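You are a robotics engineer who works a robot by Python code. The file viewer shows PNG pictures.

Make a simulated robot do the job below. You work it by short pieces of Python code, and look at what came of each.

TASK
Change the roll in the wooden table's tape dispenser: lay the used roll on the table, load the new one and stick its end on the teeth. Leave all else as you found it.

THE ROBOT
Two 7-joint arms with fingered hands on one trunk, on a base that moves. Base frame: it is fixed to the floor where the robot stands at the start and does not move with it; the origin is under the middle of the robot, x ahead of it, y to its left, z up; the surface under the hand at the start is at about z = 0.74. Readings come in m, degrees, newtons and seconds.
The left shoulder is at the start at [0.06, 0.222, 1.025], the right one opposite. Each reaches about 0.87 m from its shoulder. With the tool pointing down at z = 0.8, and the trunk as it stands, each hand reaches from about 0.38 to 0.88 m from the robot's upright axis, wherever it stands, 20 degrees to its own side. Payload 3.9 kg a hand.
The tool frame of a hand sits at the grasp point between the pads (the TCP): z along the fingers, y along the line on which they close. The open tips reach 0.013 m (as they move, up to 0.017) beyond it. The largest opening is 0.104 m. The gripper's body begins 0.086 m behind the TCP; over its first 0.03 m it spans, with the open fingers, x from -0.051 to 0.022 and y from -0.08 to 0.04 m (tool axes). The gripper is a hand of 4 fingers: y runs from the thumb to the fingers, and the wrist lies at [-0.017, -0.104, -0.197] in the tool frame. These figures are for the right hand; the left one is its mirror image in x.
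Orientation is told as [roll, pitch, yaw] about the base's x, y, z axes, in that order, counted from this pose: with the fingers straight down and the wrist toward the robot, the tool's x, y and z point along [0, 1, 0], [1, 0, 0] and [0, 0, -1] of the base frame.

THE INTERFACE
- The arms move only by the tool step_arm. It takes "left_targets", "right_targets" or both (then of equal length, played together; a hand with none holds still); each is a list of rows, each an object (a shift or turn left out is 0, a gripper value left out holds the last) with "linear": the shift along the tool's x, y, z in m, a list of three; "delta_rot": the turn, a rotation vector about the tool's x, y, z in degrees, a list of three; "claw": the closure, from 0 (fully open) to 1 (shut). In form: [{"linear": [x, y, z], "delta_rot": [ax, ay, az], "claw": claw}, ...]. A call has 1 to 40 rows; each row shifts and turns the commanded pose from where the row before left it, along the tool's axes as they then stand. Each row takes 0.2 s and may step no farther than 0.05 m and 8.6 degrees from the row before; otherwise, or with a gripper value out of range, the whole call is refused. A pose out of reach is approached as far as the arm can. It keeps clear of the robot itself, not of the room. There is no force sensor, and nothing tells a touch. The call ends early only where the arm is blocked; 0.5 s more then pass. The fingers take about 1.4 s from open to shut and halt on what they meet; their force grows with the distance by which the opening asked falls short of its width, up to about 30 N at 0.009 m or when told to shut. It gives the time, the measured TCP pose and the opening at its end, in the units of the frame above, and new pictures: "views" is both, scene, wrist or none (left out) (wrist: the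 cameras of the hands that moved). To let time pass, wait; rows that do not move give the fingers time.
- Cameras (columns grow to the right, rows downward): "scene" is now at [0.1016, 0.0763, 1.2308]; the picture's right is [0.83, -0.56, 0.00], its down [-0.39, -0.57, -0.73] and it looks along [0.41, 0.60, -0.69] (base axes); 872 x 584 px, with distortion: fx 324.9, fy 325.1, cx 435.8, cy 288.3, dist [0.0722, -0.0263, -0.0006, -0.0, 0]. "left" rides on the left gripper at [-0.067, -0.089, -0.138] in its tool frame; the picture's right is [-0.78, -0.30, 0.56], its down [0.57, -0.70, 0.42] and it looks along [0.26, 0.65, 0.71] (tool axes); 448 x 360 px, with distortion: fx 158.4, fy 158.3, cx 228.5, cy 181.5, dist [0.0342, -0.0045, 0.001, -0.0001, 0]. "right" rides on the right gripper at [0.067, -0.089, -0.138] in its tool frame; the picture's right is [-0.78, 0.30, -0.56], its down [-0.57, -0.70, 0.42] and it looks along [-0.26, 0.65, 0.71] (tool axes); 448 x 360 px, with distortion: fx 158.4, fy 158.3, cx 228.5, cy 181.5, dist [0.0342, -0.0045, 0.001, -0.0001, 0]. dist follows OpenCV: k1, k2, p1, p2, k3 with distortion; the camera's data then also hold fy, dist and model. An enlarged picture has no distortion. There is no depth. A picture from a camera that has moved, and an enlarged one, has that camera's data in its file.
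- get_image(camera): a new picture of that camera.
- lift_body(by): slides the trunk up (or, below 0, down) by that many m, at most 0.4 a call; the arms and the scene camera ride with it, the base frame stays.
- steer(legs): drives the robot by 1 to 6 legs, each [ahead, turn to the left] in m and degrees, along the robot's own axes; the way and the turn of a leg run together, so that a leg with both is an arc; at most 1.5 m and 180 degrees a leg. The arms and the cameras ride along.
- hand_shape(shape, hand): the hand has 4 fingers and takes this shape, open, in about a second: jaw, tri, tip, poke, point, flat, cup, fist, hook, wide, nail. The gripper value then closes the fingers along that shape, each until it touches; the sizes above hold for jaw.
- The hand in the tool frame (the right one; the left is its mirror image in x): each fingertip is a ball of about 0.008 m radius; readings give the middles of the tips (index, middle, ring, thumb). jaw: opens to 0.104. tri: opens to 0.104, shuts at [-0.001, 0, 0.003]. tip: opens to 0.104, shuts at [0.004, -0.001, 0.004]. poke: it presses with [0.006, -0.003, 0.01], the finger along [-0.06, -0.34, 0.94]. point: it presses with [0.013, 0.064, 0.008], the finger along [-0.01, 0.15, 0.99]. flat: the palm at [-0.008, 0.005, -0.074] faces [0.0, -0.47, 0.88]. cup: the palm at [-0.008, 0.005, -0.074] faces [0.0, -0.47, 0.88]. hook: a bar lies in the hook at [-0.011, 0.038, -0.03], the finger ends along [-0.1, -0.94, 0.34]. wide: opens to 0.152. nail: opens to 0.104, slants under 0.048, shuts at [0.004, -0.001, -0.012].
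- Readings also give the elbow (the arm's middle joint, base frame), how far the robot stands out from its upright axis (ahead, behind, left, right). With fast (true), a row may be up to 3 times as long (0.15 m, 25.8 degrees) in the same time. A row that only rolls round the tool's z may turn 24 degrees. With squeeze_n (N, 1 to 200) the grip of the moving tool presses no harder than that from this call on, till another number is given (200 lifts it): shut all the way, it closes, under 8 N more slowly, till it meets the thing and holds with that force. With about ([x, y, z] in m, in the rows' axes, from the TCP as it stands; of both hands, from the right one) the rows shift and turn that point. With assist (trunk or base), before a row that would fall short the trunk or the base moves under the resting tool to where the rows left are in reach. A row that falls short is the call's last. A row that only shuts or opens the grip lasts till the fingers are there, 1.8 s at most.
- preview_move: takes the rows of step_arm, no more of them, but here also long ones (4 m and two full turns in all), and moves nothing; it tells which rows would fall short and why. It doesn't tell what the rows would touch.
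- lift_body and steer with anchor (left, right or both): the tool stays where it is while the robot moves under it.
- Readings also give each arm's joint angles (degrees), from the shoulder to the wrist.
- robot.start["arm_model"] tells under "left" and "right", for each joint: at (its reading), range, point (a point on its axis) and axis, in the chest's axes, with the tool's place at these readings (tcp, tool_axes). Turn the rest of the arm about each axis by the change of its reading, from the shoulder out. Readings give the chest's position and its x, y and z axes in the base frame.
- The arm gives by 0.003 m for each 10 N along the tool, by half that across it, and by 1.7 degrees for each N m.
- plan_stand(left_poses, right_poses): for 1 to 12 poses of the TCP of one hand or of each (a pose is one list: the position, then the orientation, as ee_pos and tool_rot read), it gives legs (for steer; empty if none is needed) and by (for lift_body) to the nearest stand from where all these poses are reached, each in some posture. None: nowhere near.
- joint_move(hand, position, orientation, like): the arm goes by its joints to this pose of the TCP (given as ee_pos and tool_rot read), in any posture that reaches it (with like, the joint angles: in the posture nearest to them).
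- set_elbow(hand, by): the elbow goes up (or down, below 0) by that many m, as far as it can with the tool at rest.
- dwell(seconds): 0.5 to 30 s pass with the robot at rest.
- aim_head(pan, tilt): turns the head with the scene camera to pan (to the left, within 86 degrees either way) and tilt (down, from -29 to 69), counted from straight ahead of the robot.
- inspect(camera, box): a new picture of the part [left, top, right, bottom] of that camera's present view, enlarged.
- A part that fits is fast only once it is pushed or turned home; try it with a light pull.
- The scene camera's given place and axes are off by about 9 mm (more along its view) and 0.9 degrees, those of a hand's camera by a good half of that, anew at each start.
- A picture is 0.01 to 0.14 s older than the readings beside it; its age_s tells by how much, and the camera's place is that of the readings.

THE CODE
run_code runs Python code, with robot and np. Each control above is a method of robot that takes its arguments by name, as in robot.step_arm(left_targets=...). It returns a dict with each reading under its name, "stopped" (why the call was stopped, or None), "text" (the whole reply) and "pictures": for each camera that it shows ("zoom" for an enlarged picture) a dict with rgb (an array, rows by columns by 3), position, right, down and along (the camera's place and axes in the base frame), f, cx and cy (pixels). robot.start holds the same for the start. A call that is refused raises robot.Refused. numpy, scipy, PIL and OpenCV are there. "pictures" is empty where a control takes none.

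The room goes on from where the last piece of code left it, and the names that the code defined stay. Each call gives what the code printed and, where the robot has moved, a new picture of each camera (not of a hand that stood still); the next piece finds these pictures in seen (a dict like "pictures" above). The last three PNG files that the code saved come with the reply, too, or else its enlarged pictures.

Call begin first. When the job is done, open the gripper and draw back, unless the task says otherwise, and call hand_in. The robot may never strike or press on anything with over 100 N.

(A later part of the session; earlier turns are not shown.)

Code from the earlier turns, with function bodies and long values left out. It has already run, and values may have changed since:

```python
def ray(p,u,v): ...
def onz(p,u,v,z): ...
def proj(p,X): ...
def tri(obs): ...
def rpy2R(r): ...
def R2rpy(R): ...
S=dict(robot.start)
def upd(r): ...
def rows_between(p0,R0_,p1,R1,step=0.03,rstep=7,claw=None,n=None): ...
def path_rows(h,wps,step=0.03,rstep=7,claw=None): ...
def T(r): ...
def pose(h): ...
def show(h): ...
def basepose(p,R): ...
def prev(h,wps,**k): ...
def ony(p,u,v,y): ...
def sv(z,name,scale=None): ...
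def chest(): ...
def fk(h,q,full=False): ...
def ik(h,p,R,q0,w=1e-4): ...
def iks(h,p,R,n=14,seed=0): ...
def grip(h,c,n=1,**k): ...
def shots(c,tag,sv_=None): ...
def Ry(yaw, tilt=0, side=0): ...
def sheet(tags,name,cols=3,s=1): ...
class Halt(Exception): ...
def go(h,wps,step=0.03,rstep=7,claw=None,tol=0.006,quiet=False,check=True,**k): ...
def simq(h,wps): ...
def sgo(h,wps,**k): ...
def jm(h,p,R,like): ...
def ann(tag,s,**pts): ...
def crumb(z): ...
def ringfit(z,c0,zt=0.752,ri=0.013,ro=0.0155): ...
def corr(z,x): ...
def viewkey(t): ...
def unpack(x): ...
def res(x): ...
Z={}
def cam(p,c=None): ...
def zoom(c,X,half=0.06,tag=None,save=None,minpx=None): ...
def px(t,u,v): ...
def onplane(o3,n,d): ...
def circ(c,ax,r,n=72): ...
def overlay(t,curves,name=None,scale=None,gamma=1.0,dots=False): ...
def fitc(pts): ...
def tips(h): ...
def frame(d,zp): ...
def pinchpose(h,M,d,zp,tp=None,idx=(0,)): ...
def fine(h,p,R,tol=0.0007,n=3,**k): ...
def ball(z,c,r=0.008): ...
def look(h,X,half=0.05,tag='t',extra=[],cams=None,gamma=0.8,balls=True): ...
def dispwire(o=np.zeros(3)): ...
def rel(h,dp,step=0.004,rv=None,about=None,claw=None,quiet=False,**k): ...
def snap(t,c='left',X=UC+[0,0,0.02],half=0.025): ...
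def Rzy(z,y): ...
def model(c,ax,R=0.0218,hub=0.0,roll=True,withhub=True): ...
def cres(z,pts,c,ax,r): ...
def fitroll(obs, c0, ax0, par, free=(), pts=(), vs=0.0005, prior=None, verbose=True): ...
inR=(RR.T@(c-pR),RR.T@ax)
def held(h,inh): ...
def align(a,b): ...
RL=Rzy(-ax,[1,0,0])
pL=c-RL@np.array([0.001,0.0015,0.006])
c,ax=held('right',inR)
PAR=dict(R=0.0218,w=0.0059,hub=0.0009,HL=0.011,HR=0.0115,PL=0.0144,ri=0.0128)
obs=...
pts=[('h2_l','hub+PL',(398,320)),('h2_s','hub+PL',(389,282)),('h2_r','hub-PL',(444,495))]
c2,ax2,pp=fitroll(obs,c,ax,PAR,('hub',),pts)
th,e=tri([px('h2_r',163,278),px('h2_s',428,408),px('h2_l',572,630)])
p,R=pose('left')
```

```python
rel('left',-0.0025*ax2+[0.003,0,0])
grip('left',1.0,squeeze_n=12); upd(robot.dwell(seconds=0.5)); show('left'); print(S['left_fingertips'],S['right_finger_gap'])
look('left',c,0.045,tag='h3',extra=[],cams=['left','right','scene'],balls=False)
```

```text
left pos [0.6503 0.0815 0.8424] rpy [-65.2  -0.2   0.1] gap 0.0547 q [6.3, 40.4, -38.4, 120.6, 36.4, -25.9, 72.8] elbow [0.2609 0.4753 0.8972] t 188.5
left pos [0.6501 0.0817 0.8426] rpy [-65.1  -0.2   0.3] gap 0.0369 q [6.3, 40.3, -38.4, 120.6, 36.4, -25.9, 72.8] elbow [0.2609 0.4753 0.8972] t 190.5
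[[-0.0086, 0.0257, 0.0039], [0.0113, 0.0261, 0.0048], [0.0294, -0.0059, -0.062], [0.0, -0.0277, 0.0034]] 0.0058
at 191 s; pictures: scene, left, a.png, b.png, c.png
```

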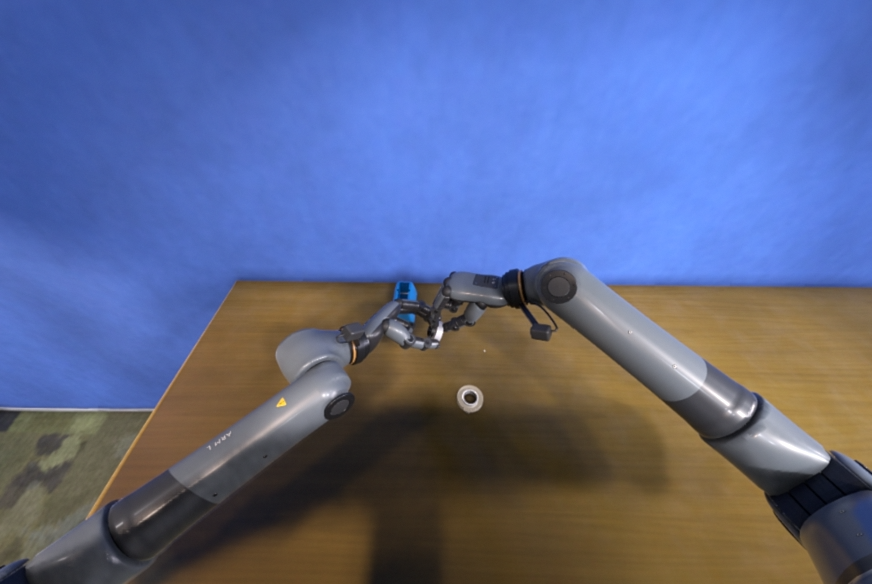

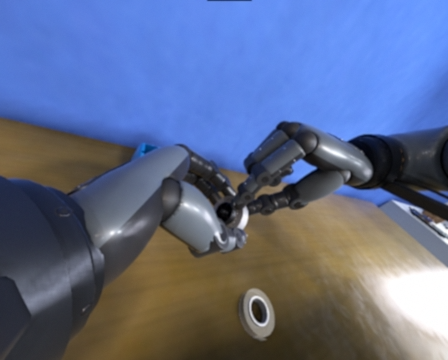

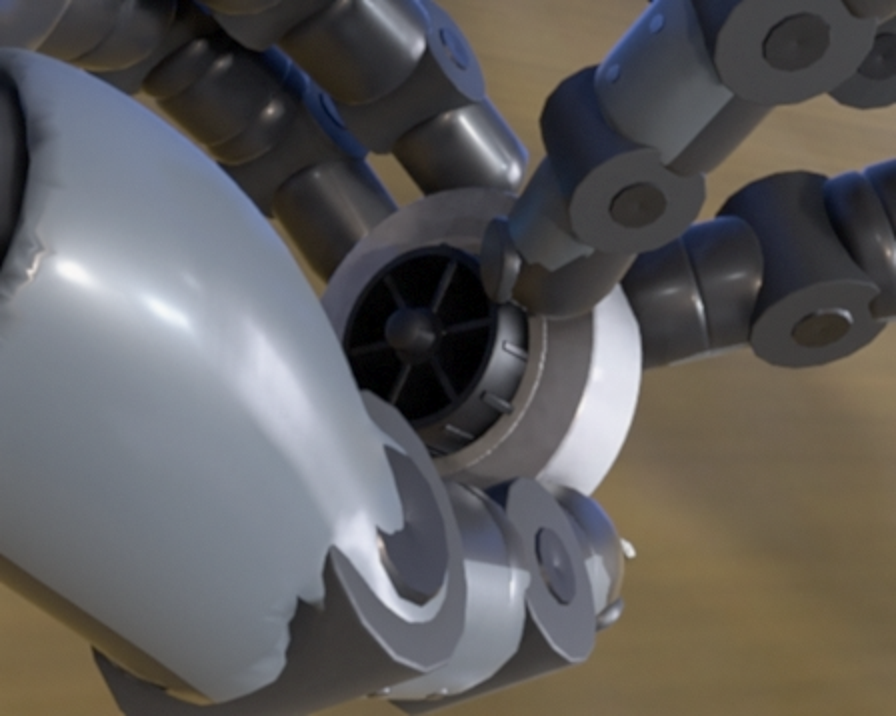

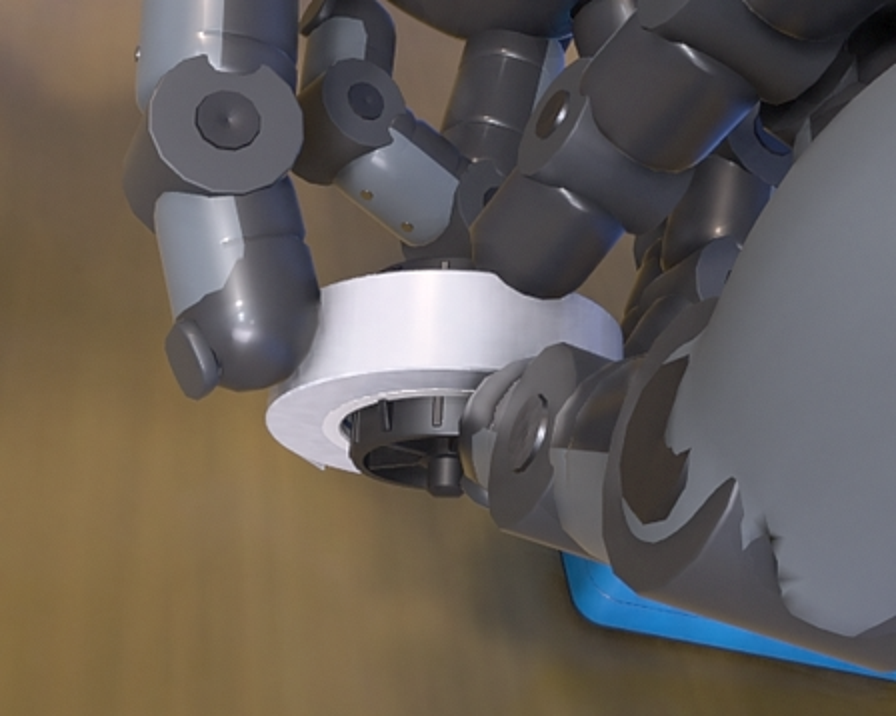

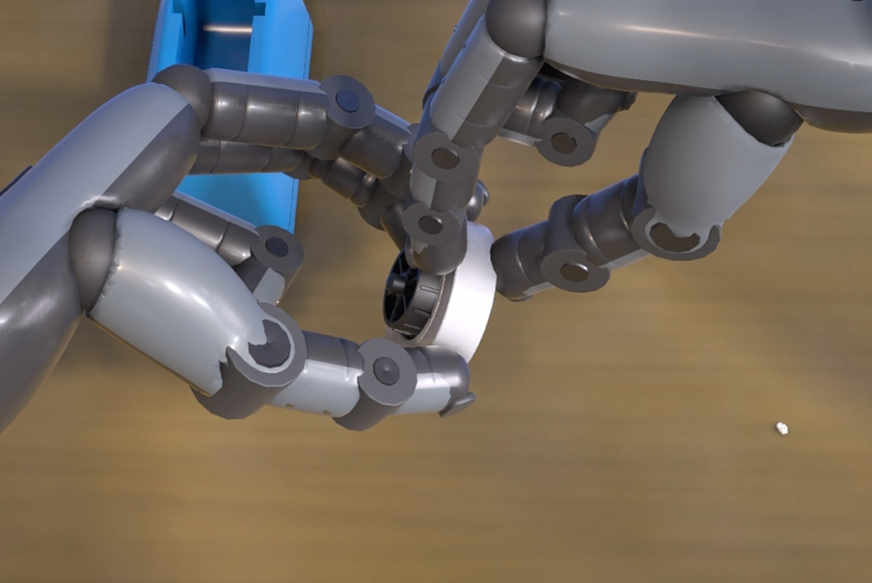

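```python
grip('right',0.8); print(S['right_finger_gap'])
up=np.cross([1,0,0],ax2); up/=np.linalg.norm(up); print(up)
rel('right',0.04*up,step=0.01); show('left'); print(S['left_fingertips'])
look('left',c2,0.04,tag='h4',extra=model(c2,ax2,0.0218,0.0009),cams=['left','right','scene'],balls=False)
```

```text
0.0203
[ 0.     -0.4401  0.898 ]
right pos [0.6529 0.0549 0.8986] rpy [ 10.  -27.1  69.9] gap 0.0203 q [26.1, 47.6, -26.6, 116.8, 93.3, -53.3, -27.0] elbow [ 0.3575 -0.3344  0.9576] t 193.3
left pos [0.6501 0.0818 0.8426] rpy [-65.2  -0.1   0. ] gap 0.0369 q [6.3, 40.4, -38.4, 120.6, 36.4, -25.9, 72.8] elbow [0.2609 0.4753 0.8972] t 193.3
[[-0.0095, 0.0251, 0.004], [0.0113, 0.0261, 0.0048], [0.0298, -0.0037, -0.064], [0.0, -0.0277, 0.0034]]
at 193 s; pictures: scene, right, a.png, b.png, c.png
```

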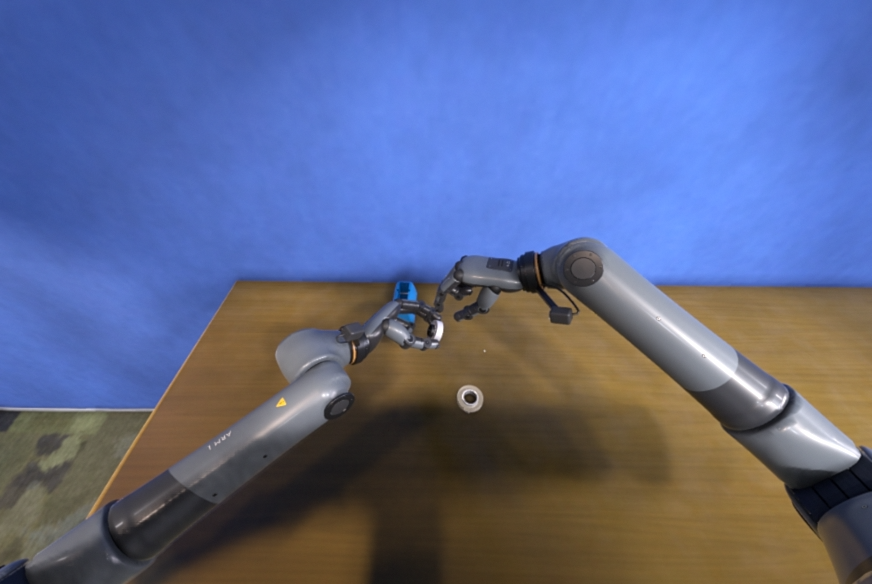

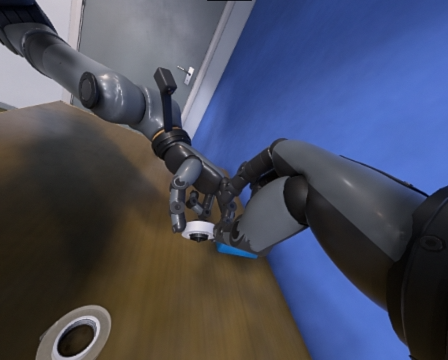

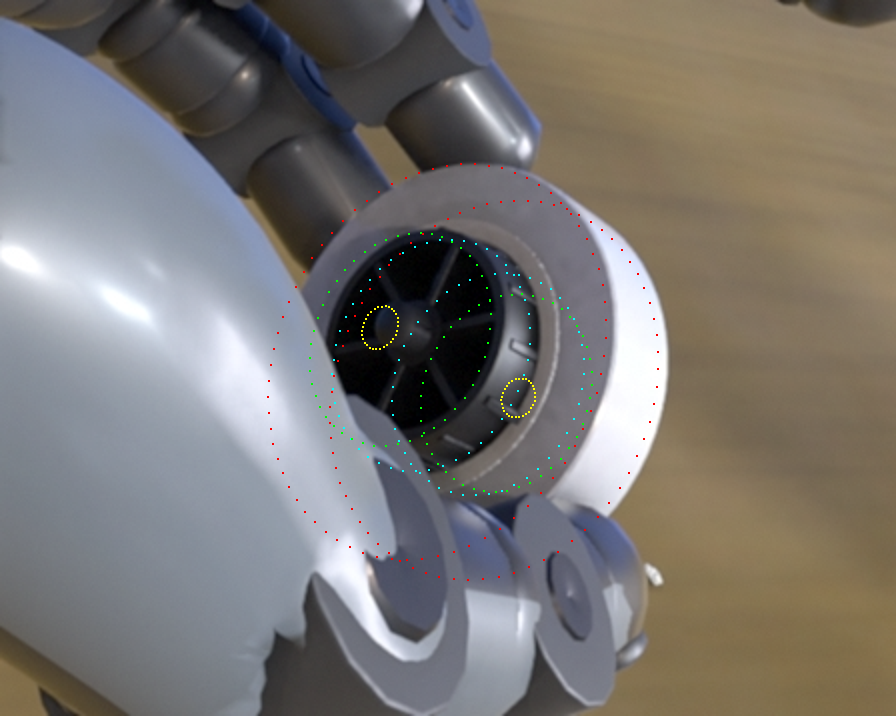

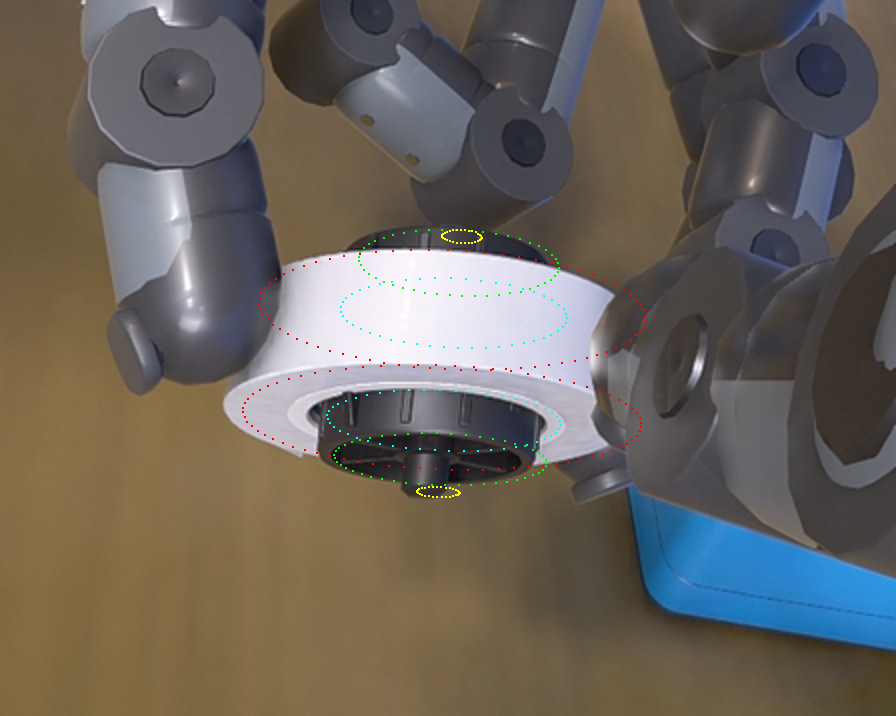

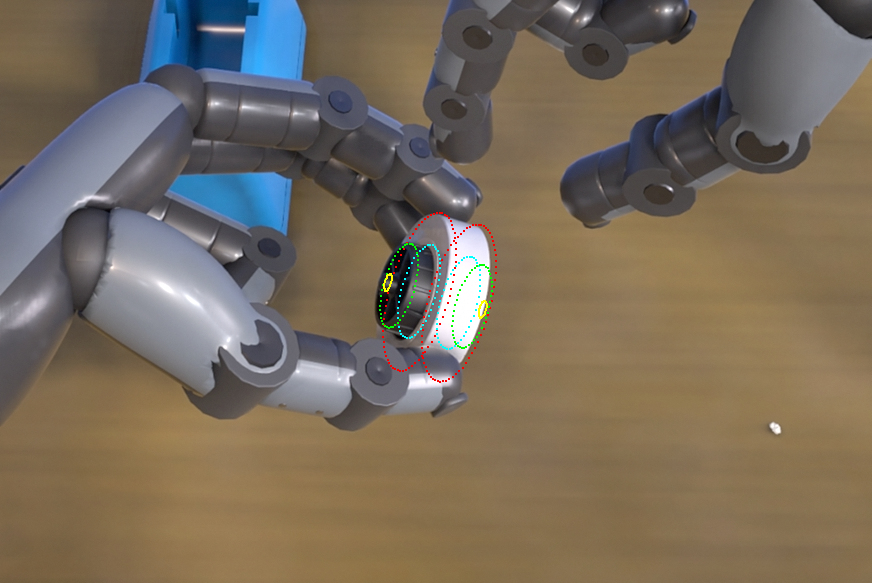

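```python
p,R=pose('left'); inL=(R.T@(c2-p),R.T@ax2); print(inL)
grip('right',0.42); tp=np.array(S['right_fingertips']); print(S['right_finger_gap'],tp)
th=np.radians(12); up2=np.cos(th)*up+np.sin(th)*np.array([-1.,0,0])
Rp=frame(ax2,-up2); tgt=c2+0.028*ax2
pp_=tgt-Rp@tp[0]
sgo('right',[(pp_+0.055*up2,Rp),(pp_+0.025*up2,Rp)],step=0.01,rstep=4); fine('right',pp_+0.025*up2,Rp)
look('right',c2+0.015*ax2+0.01*up,0.05,tag='p0',extra=[],cams=['left','right','scene'],balls=True)
```

```text
(array([0.0021, 0.0001, 0.0039]), array([-0.0229, -0.0267, -0.9994]))
0.0591 [[ 0.0098  0.0366  0.004 ]
 [-0.0115 -0.0027 -0.046 ]
 [-0.0302 -0.0076 -0.0533]
 [ 0.0001 -0.0388  0.0027]]
right pos [0.6546 0.0556 0.8604] rpy [-12.5 -26.3  91.7] gap 0.0589 q [23.8, 45.6, -28.6, 115.8, 92.2, -53.3, -53.2] elbow [ 0.3476 -0.3281  0.944 ] t 196.6
right pos [0.6534 0.0576 0.8628] rpy [-12.7 -25.9  91.7] gap 0.0589 q [24.0, 45.7, -28.8, 116.3, 91.5, -53.2, -52.5] elbow [ 0.3478 -0.326   0.9448] t 197.9
at 198 s; pictures: scene, right, a.png, b.png, c.png
```

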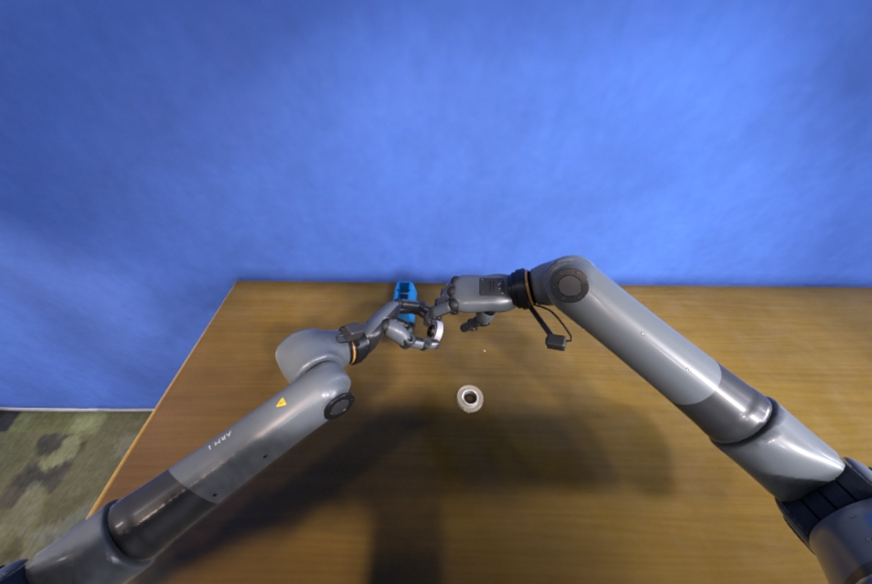

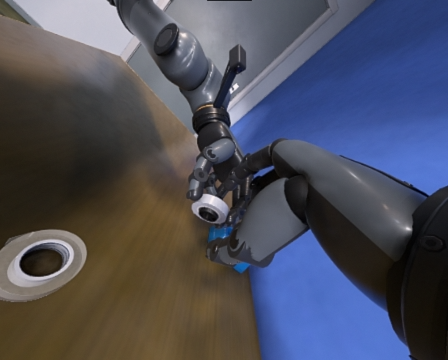

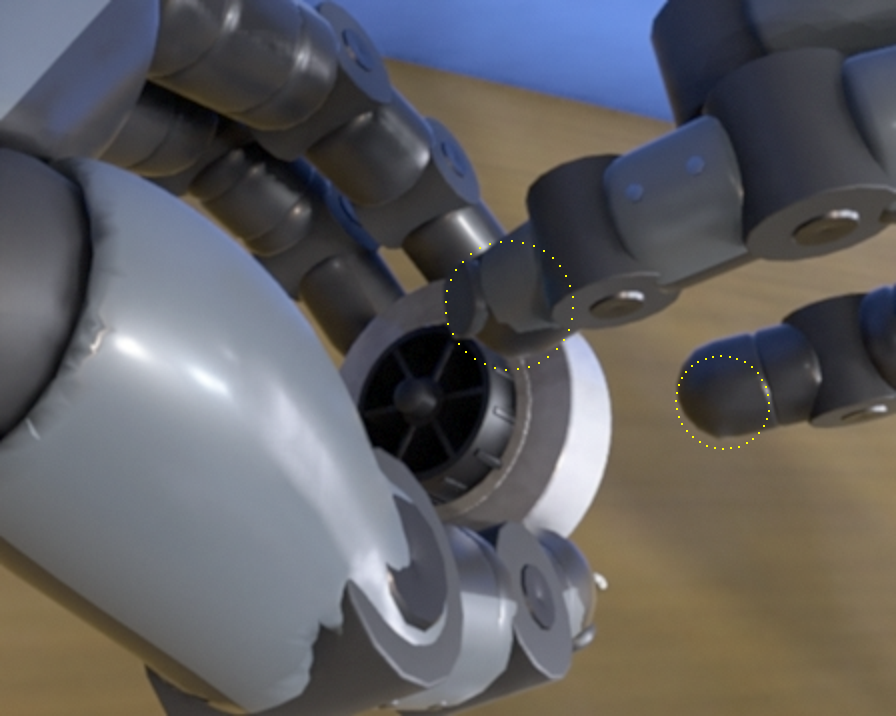

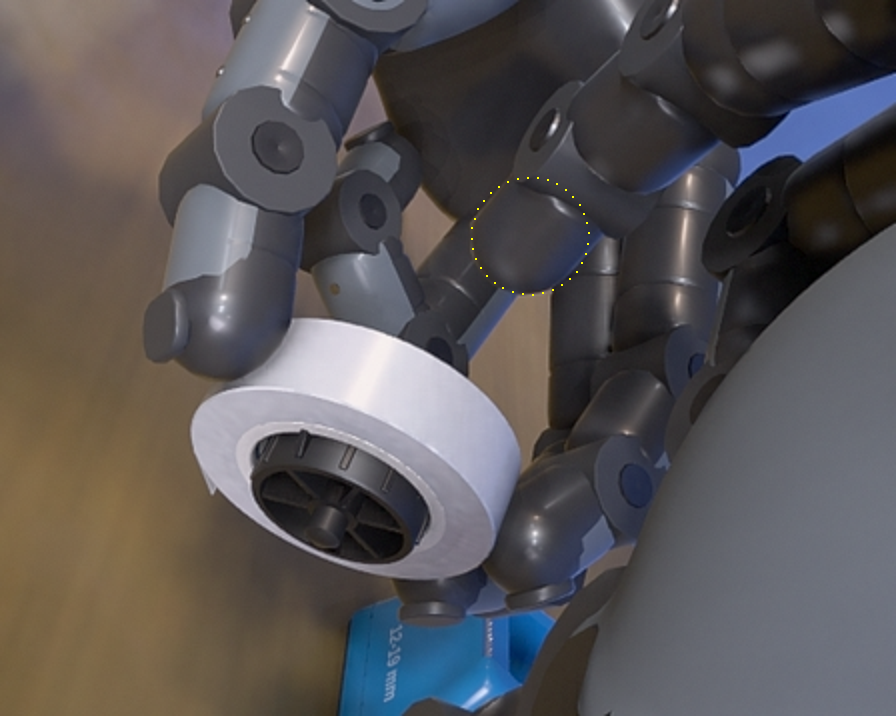

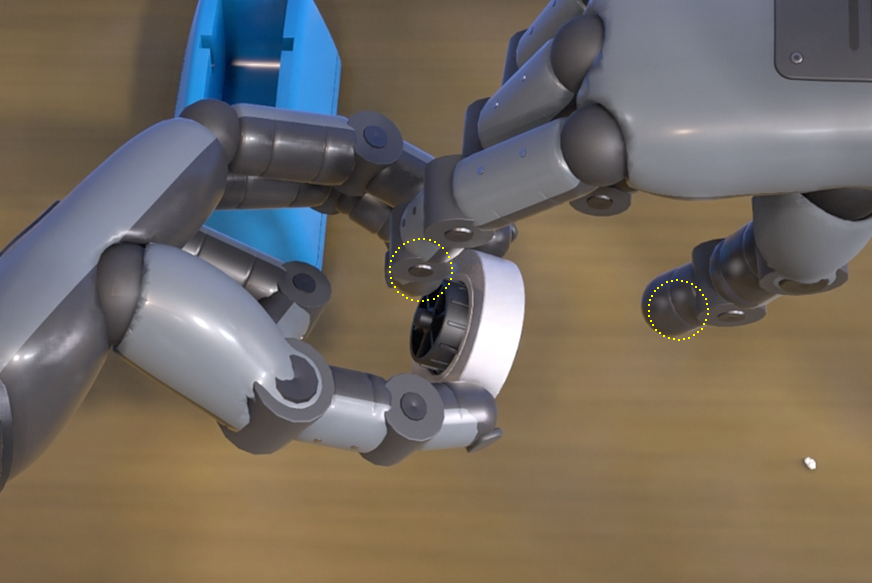

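```python
rel('right',-0.0245*up2+[-0.001,0,0],step=0.005); print(S['right_fingertips'][0], tips('right')[0]-c2)
look('right',c2+0.01*ax2,0.04,tag='p1',extra=[],cams=['left','right','scene'],balls=True)
```

```text
right pos [0.6587 0.0686 0.8432] rpy [-12.7 -25.9  91.7] gap 0.0589 q [24.3, 43.3, -31.4, 113.7, 89.8, -51.8, -54.1] elbow [ 0.3521 -0.3205  0.9398] t 199.2
[0.01, 0.0373, 0.0035] [-0.0015  0.0252  0.0154]
at 199 s; pictures: scene, right, a.png, b.png, c.png
```

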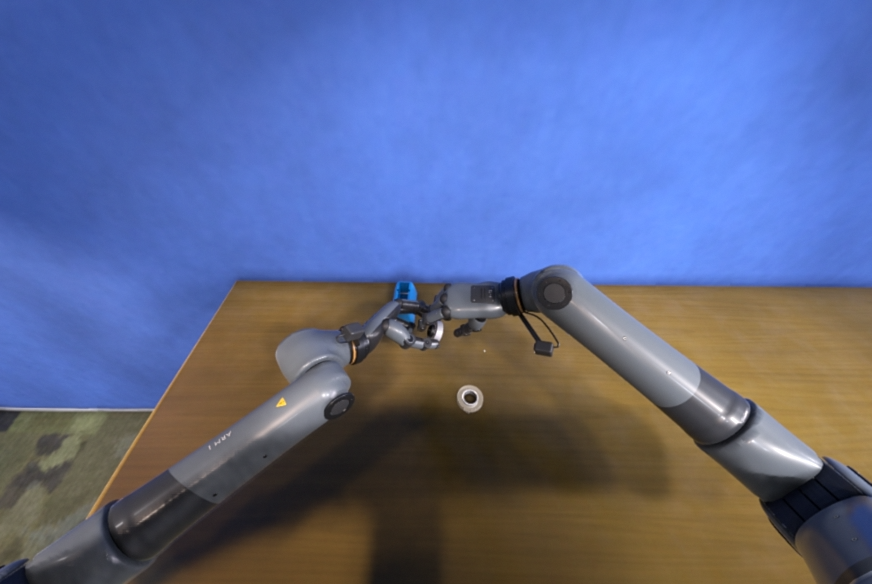

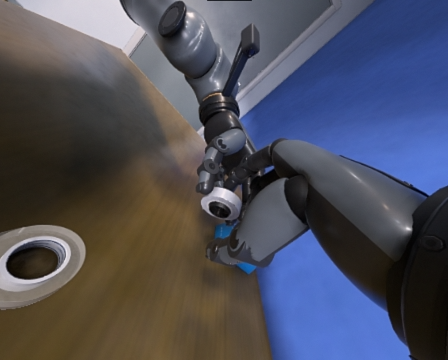

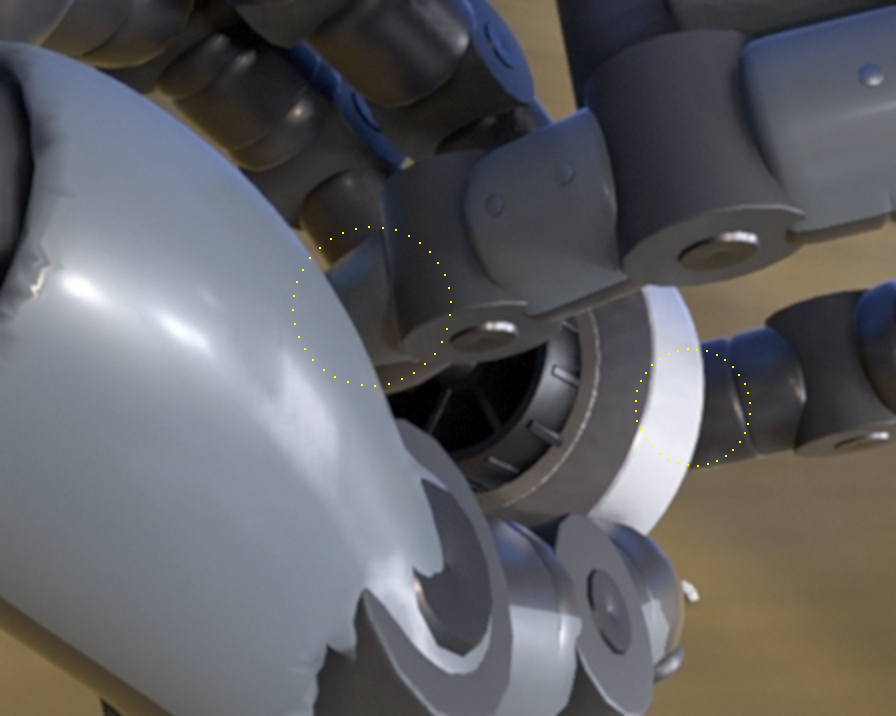

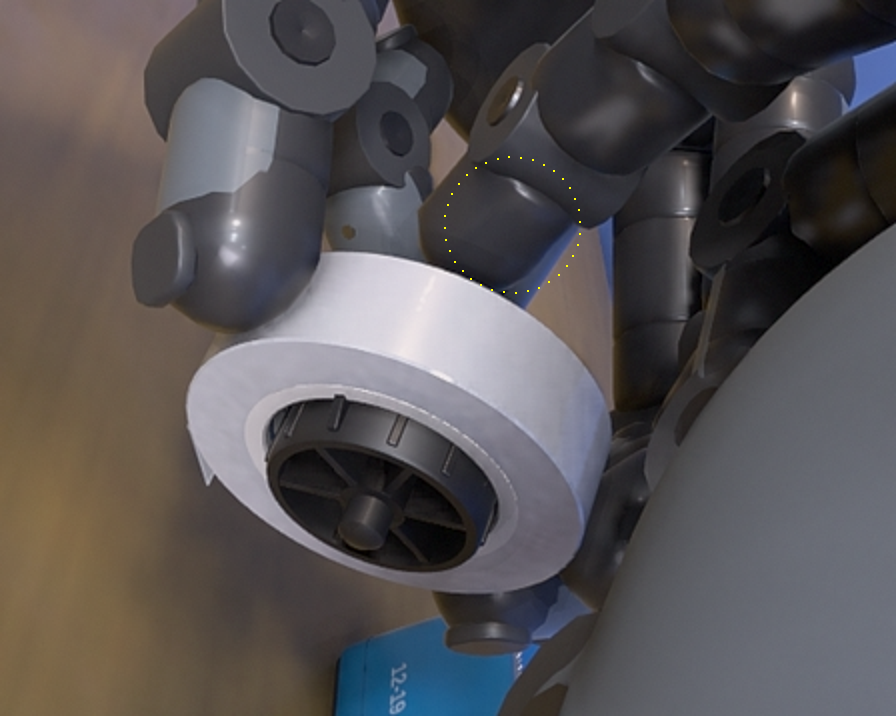

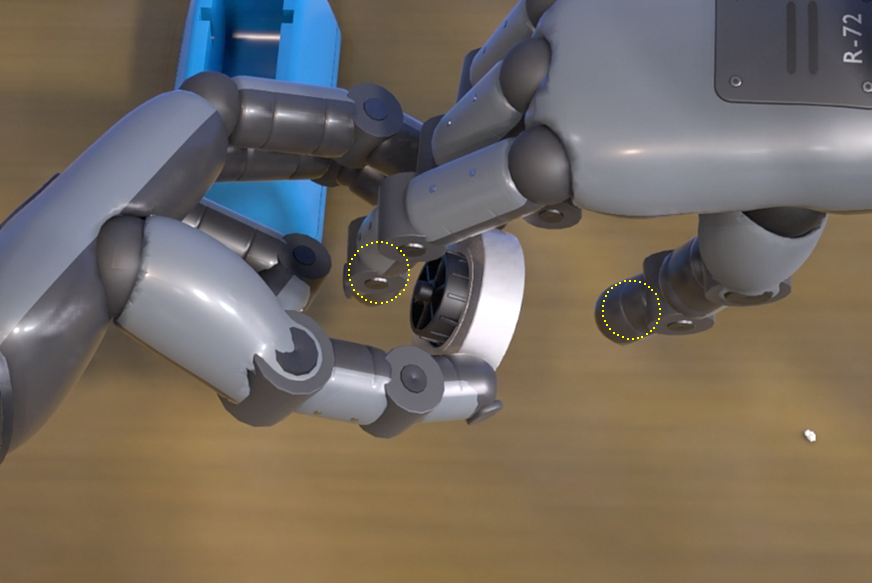

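```python
rel('right',-0.002*up2-0.007*ax2,step=0.003); tg=[]
snap('q0','right',c2-0.005*ax2,0.03); snap('q0s','scene',c2,0.03)
rel('right',-0.003*ax2,step=0.0015); print(S['right_fingertips'][0],S['left_fingertips'])
snap('q1','right',c2-0.005*ax2,0.03); snap('q1s','scene',c2,0.03)
rel('right',-0.003*ax2,step=0.0015); print(S['right_fingertips'][0],S['left_fingertips'])
snap('q2','right',c2-0.005*ax2,0.03); snap('q2s','scene',c2,0.03)
sheet(tg[0::2]+tg[1::2],'a.png',3)
```

```text
right pos [0.6582 0.0636 0.8382] rpy [-12.7 -25.9  91.7] gap 0.0596 q [23.8, 43.5, -30.9, 113.1, 90.6, -52.0, -55.5] elbow [ 0.3531 -0.3211  0.9352] t 200.2
right pos [0.6588 0.0623 0.8374] rpy [-12.7 -25.9  91.7] gap 0.063 q [23.5, 43.6, -30.7, 113.0, 90.9, -52.1, -56.0] elbow [ 0.3479 -0.3189  0.9363] t 201.1
[0.0101, 0.0374, 0.0041] [[-0.0095, 0.0251, 0.004], [0.0113, 0.0261, 0.0048], [0.0298, -0.0037, -0.064], [0.0, -0.0277, 0.0034]]
right pos [0.6585 0.0592 0.8363] rpy [-12.7 -25.9  91.7] gap 0.0647 q [23.2, 43.8, -30.4, 112.9, 91.4, -52.2, -56.5] elbow [ 0.3467 -0.3185  0.9376] t 202.0
[0.0105, 0.0388, 0.0039] [[-0.0095, 0.0251, 0.004], [0.0113, 0.0261, 0.0048], [0.0298, -0.0037, -0.064], [0.0, -0.0277, 0.0034]]
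at 202 s; pictures: scene, right, a.png
```

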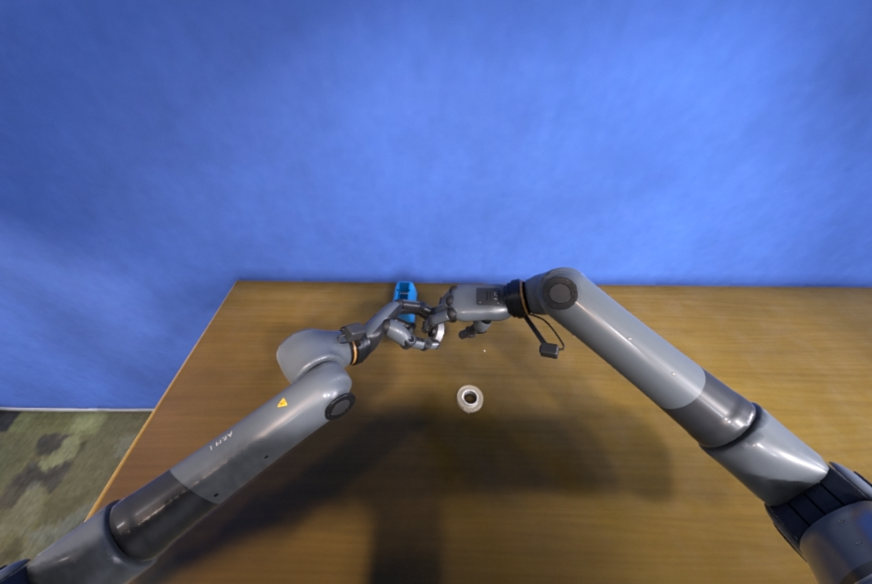

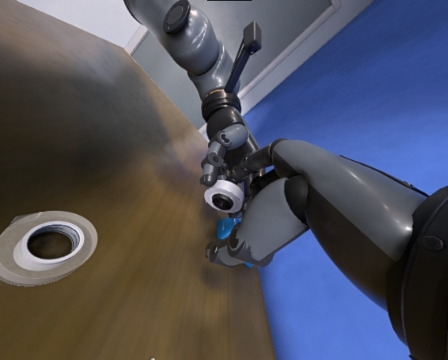

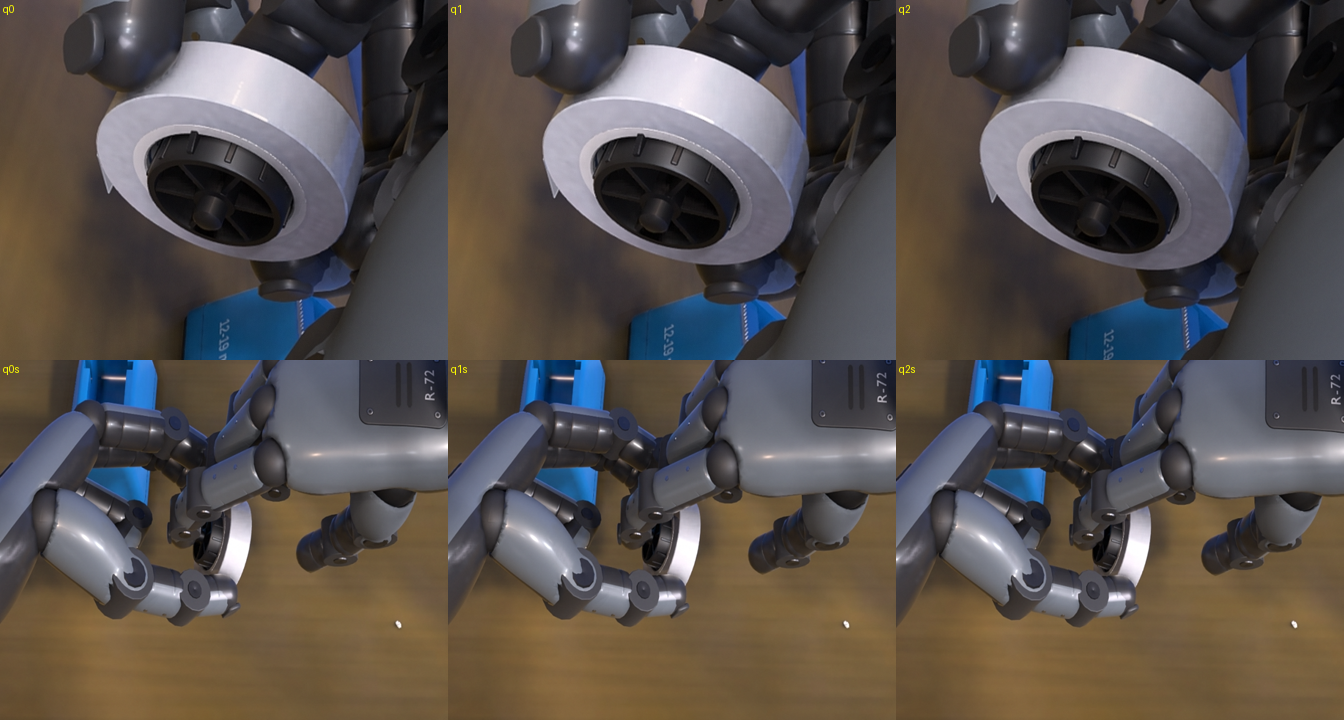

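```python
tg=[]
for i in range(3):
    rel('right',-0.003*ax2,step=0.0015,quiet=True); p,R=pose('left'); print(S['right_finger_gap'],S['right_fingertips'][0],'R',(pose('right')[0]-c2)@ax2,'L',(p-c2)@ax2,S['left_finger_gap'])
    snap(f'q{i+3}','right',c2-0.005*ax2,0.03); snap(f'q{i+3}s','scene',c2,0.03)
sheet(tg[0::2]+tg[1::2],'a.png',3); sv(Z['q5s'],'b.png'); zoom('left',c2,0.035,None,'c.png');
```

```text
0.0654 [0.0105, 0.0388, 0.0039] R -0.021781873372555997 L 0.0009597099516100603 0.0361
0.0653 [0.0096, 0.0401, 0.0042] R -0.023169169305525476 L 0.00016526094683458814 0.0361
0.0623 [0.0107, 0.038, 0.004] R -0.03002266488344931 L 0.004932530618525292 0.0182
at 206 s; pictures: scene, right, left, a.png, b.png, c.png
```

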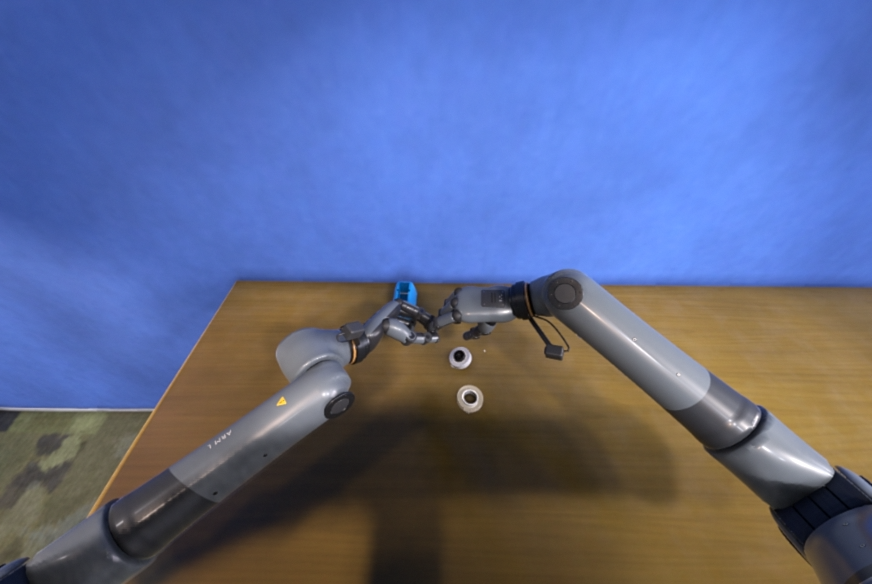

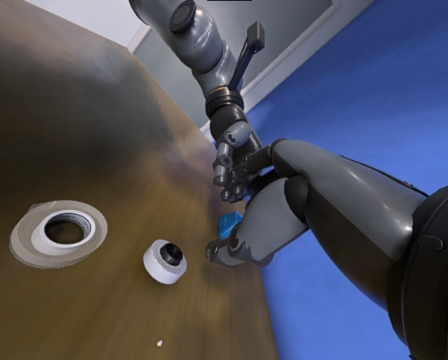

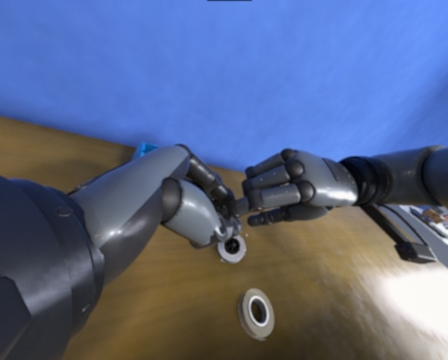

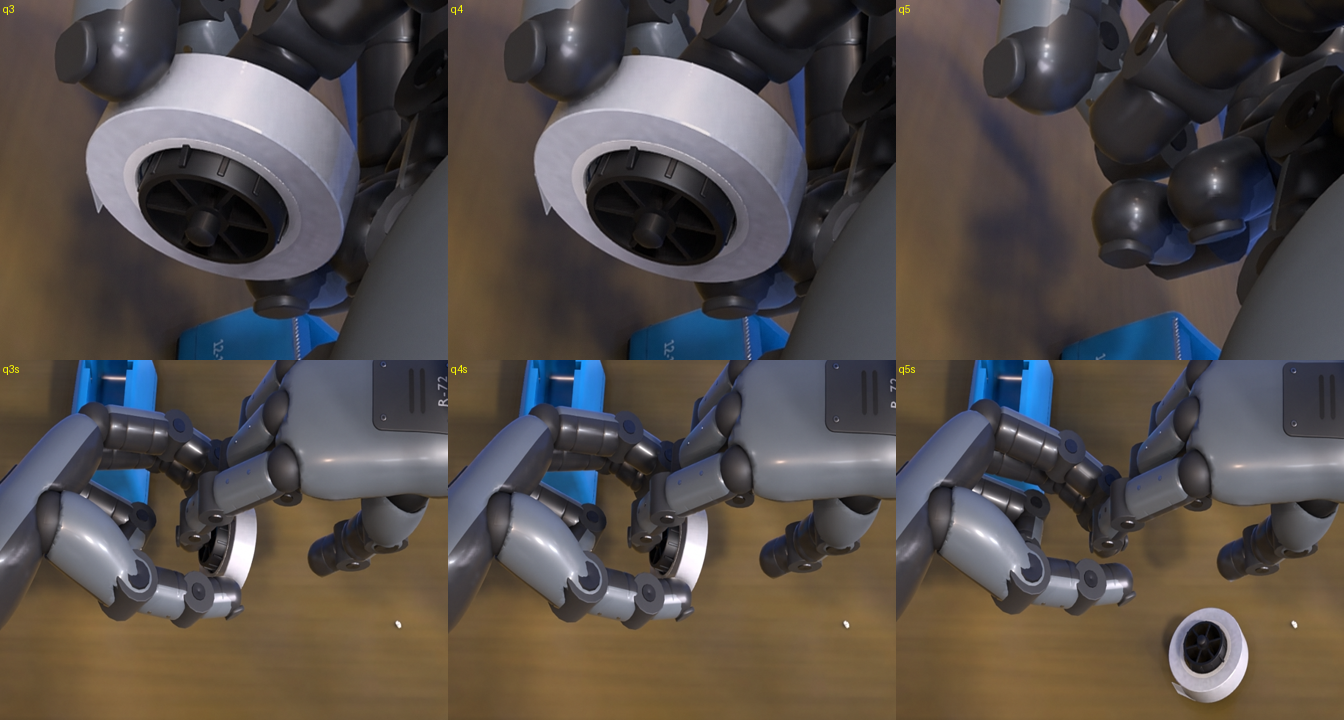

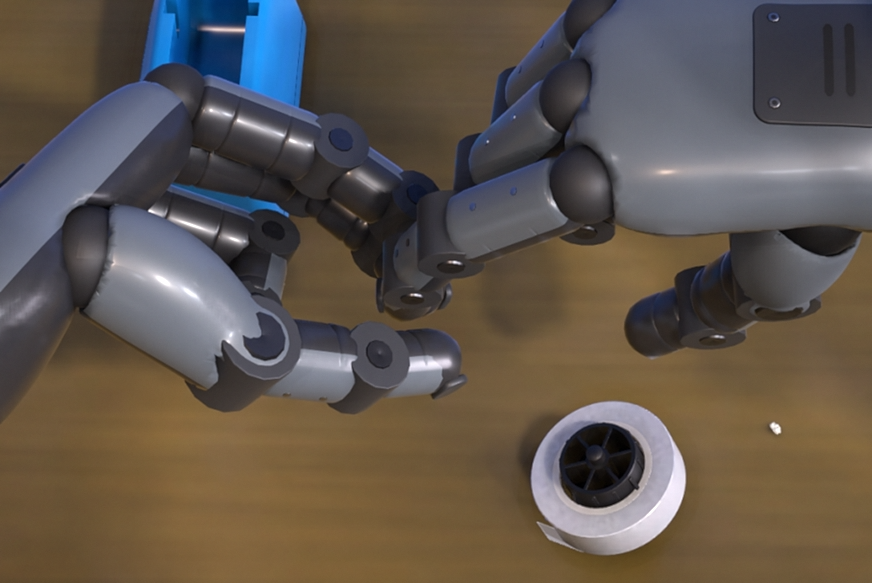

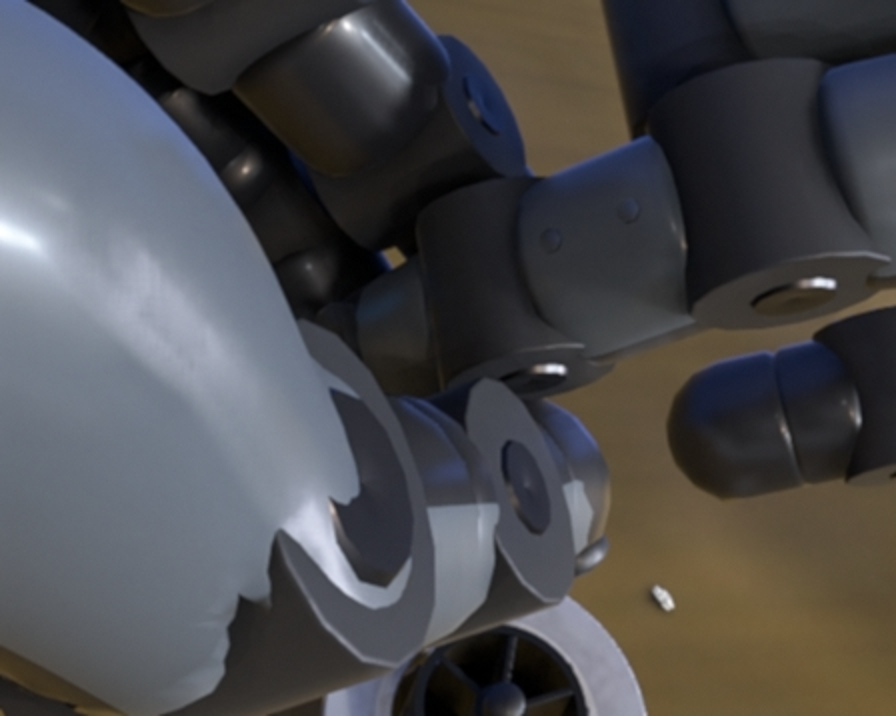

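```python
grip('left',0.45); rel('right',0.05*up2,step=0.015)
rel('left',0.10*ax2+[0,0,0.02],step=0.03)
p=cam(upd(robot.get_image(camera='scene'))['pictures']['scene'],'scene'); U=onz(p,460,357,0.752); print(U)
grip('right',0.9)
sgo('right',[([0.69,-0.02,0.84],Ry(70,20)),([0.70,-0.02,0.775],Ry(70,28))])
zoom('right',U,0.025,'v1r','a.png'); zoom('scene',U,0.03,'v1s','b.png');
```

```text
right pos [0.6479 0.0287 0.8746] rpy [-12.7 -25.9  91.6] gap 0.0627 q [21.1, 49.1, -24.1, 118.4, 95.9, -55.3, -54.4] elbow [ 0.3338 -0.3425  0.9509] t 208.0
left pos [0.6467 0.1733 0.9078] rpy [-65.2   0.3   0.1] gap 0.0562 q [5.7, 65.8, -28.6, 130.8, 59.1, -19.7, 72.9] elbow [0.2513 0.5596 0.9938] t 209.3
[0.6492 0.0282 0.752 ]
right pos [ 0.7006 -0.019   0.7759] rpy [  0.  -28.2  69.8] gap 0.0088 q [18.2, 44.2, -25.4, 101.2, 96.4, -48.4, -55.0] elbow [ 0.325  -0.3253  0.927 ] t 213.2
at 213 s; pictures: scene, right, left, a.png, b.png
```

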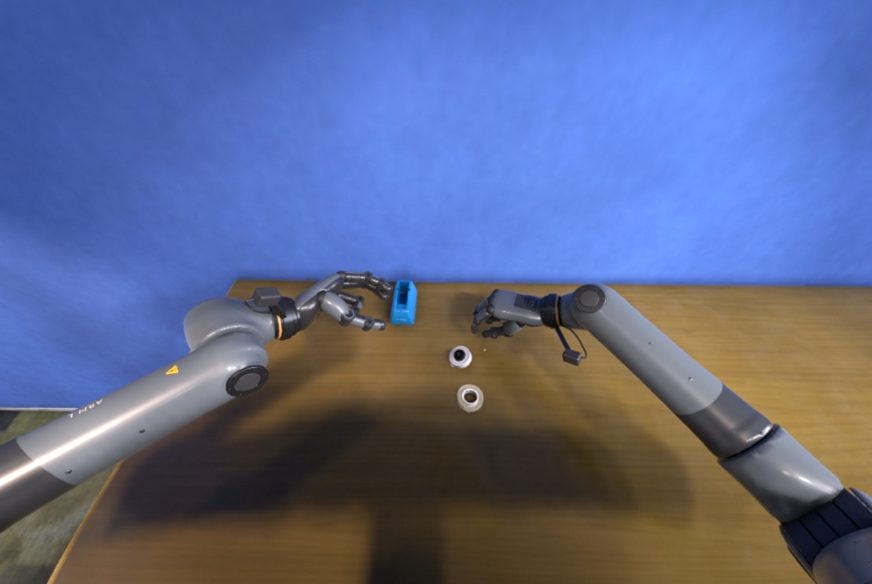

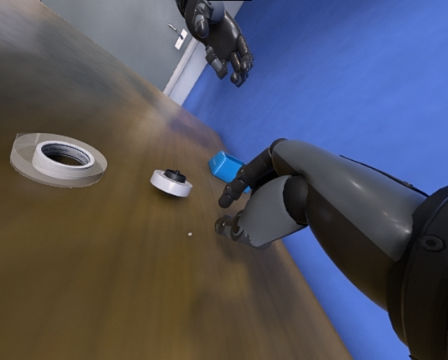

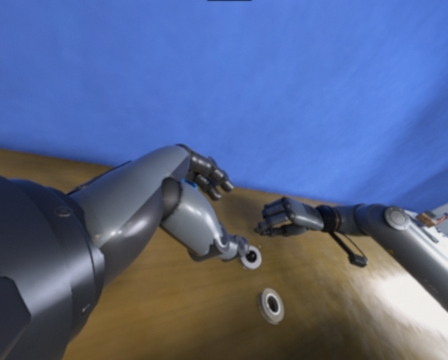

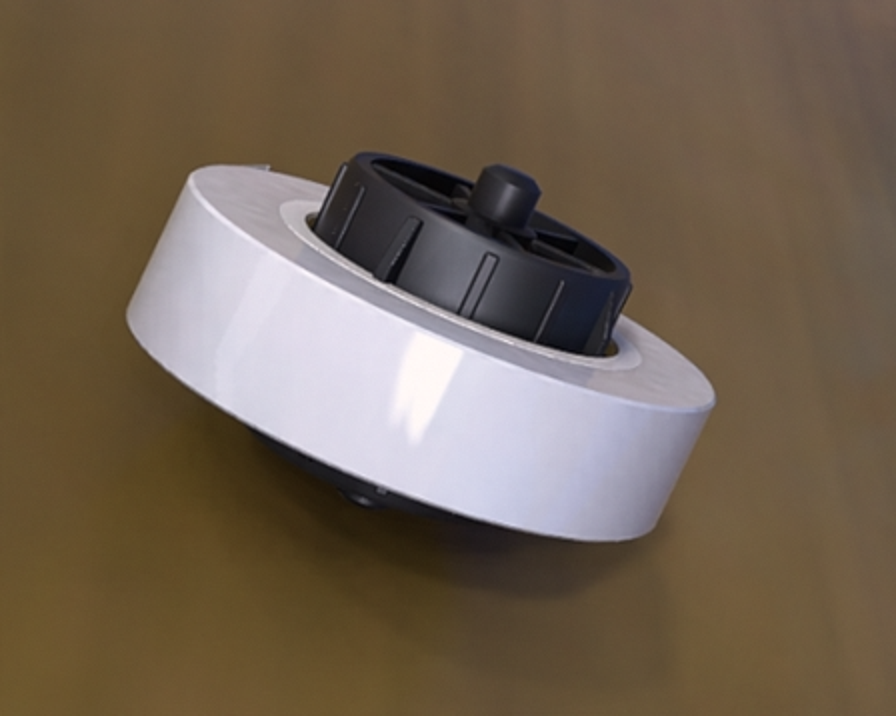

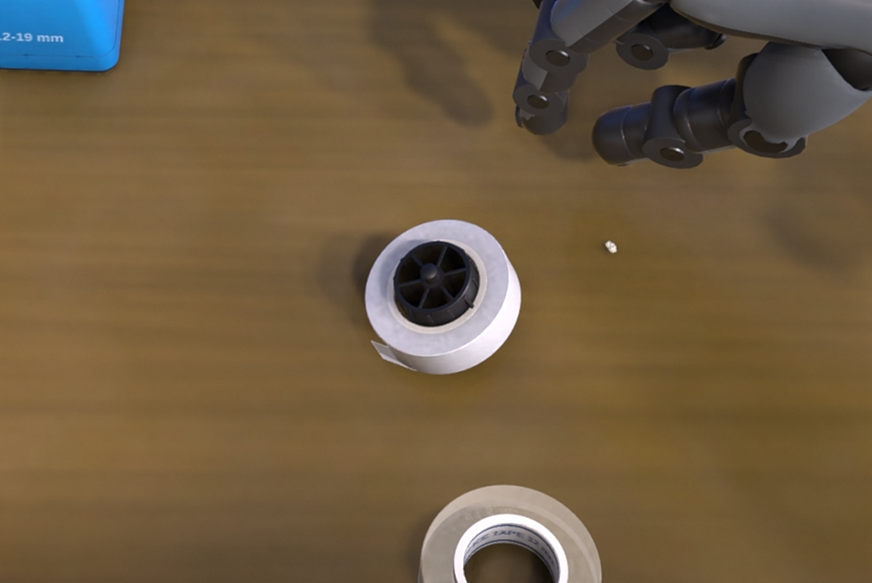

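```python
obs=[('v1r','w','R',[(192,175),(230,166),(300,178),(660,350),(705,385),(714,402),(690,410),(620,403),(500,367),(400,322),(300,265),(220,207)]),
('v1r','-w','R',[(128,320),(150,358),(220,410),(300,455),(400,495),(500,525),(600,541),(650,533)]),
('v1r','hub+HL','HR',[(352,160),(400,205),(480,245),(560,270),(625,278),(610,245),(420,160)]),
('v1s','w','R',[(365,295),(380,250),(440,220),(490,235),(508,280),(490,330),(440,356),(390,340)])]
pts=[('v1r','hub+PL',(512,175)),('v1s','hub+PL',(429,272))]
c3,ax3,pp=fitroll(obs,U+[0,0,0.002],[0.1,0.25,1],PAR,('hub',),pts)
print('tilt',np.degrees(np.arccos(ax3[2])),'lower pin tip',c3+(pp['hub']-0.0144)*ax3)
overlay('v1r',model(c3,ax3,0.0218,pp['hub']),'a.png',gamma=0.7); overlay('v1s',model(c3,ax3,0.0218,pp['hub']),'b.png',gamma=0.7)
```

```text
c [0.6474 0.0271 0.7539] ax [-0.0517  0.3572  0.9326] {'hub': np.float64(1.01)} rms 2.24 sd [0.47 0.43 0.54 0.15 0.2  0.11] {'v1r': array([-0.4, -0.2, -0.3]), 'v1s': array([0.4, 0.2, 0.3])}
tilt 21.159016585071335 lower pin tip [0.6481 0.0223 0.7415]
at 213 s; pictures: a.png, b.png
```

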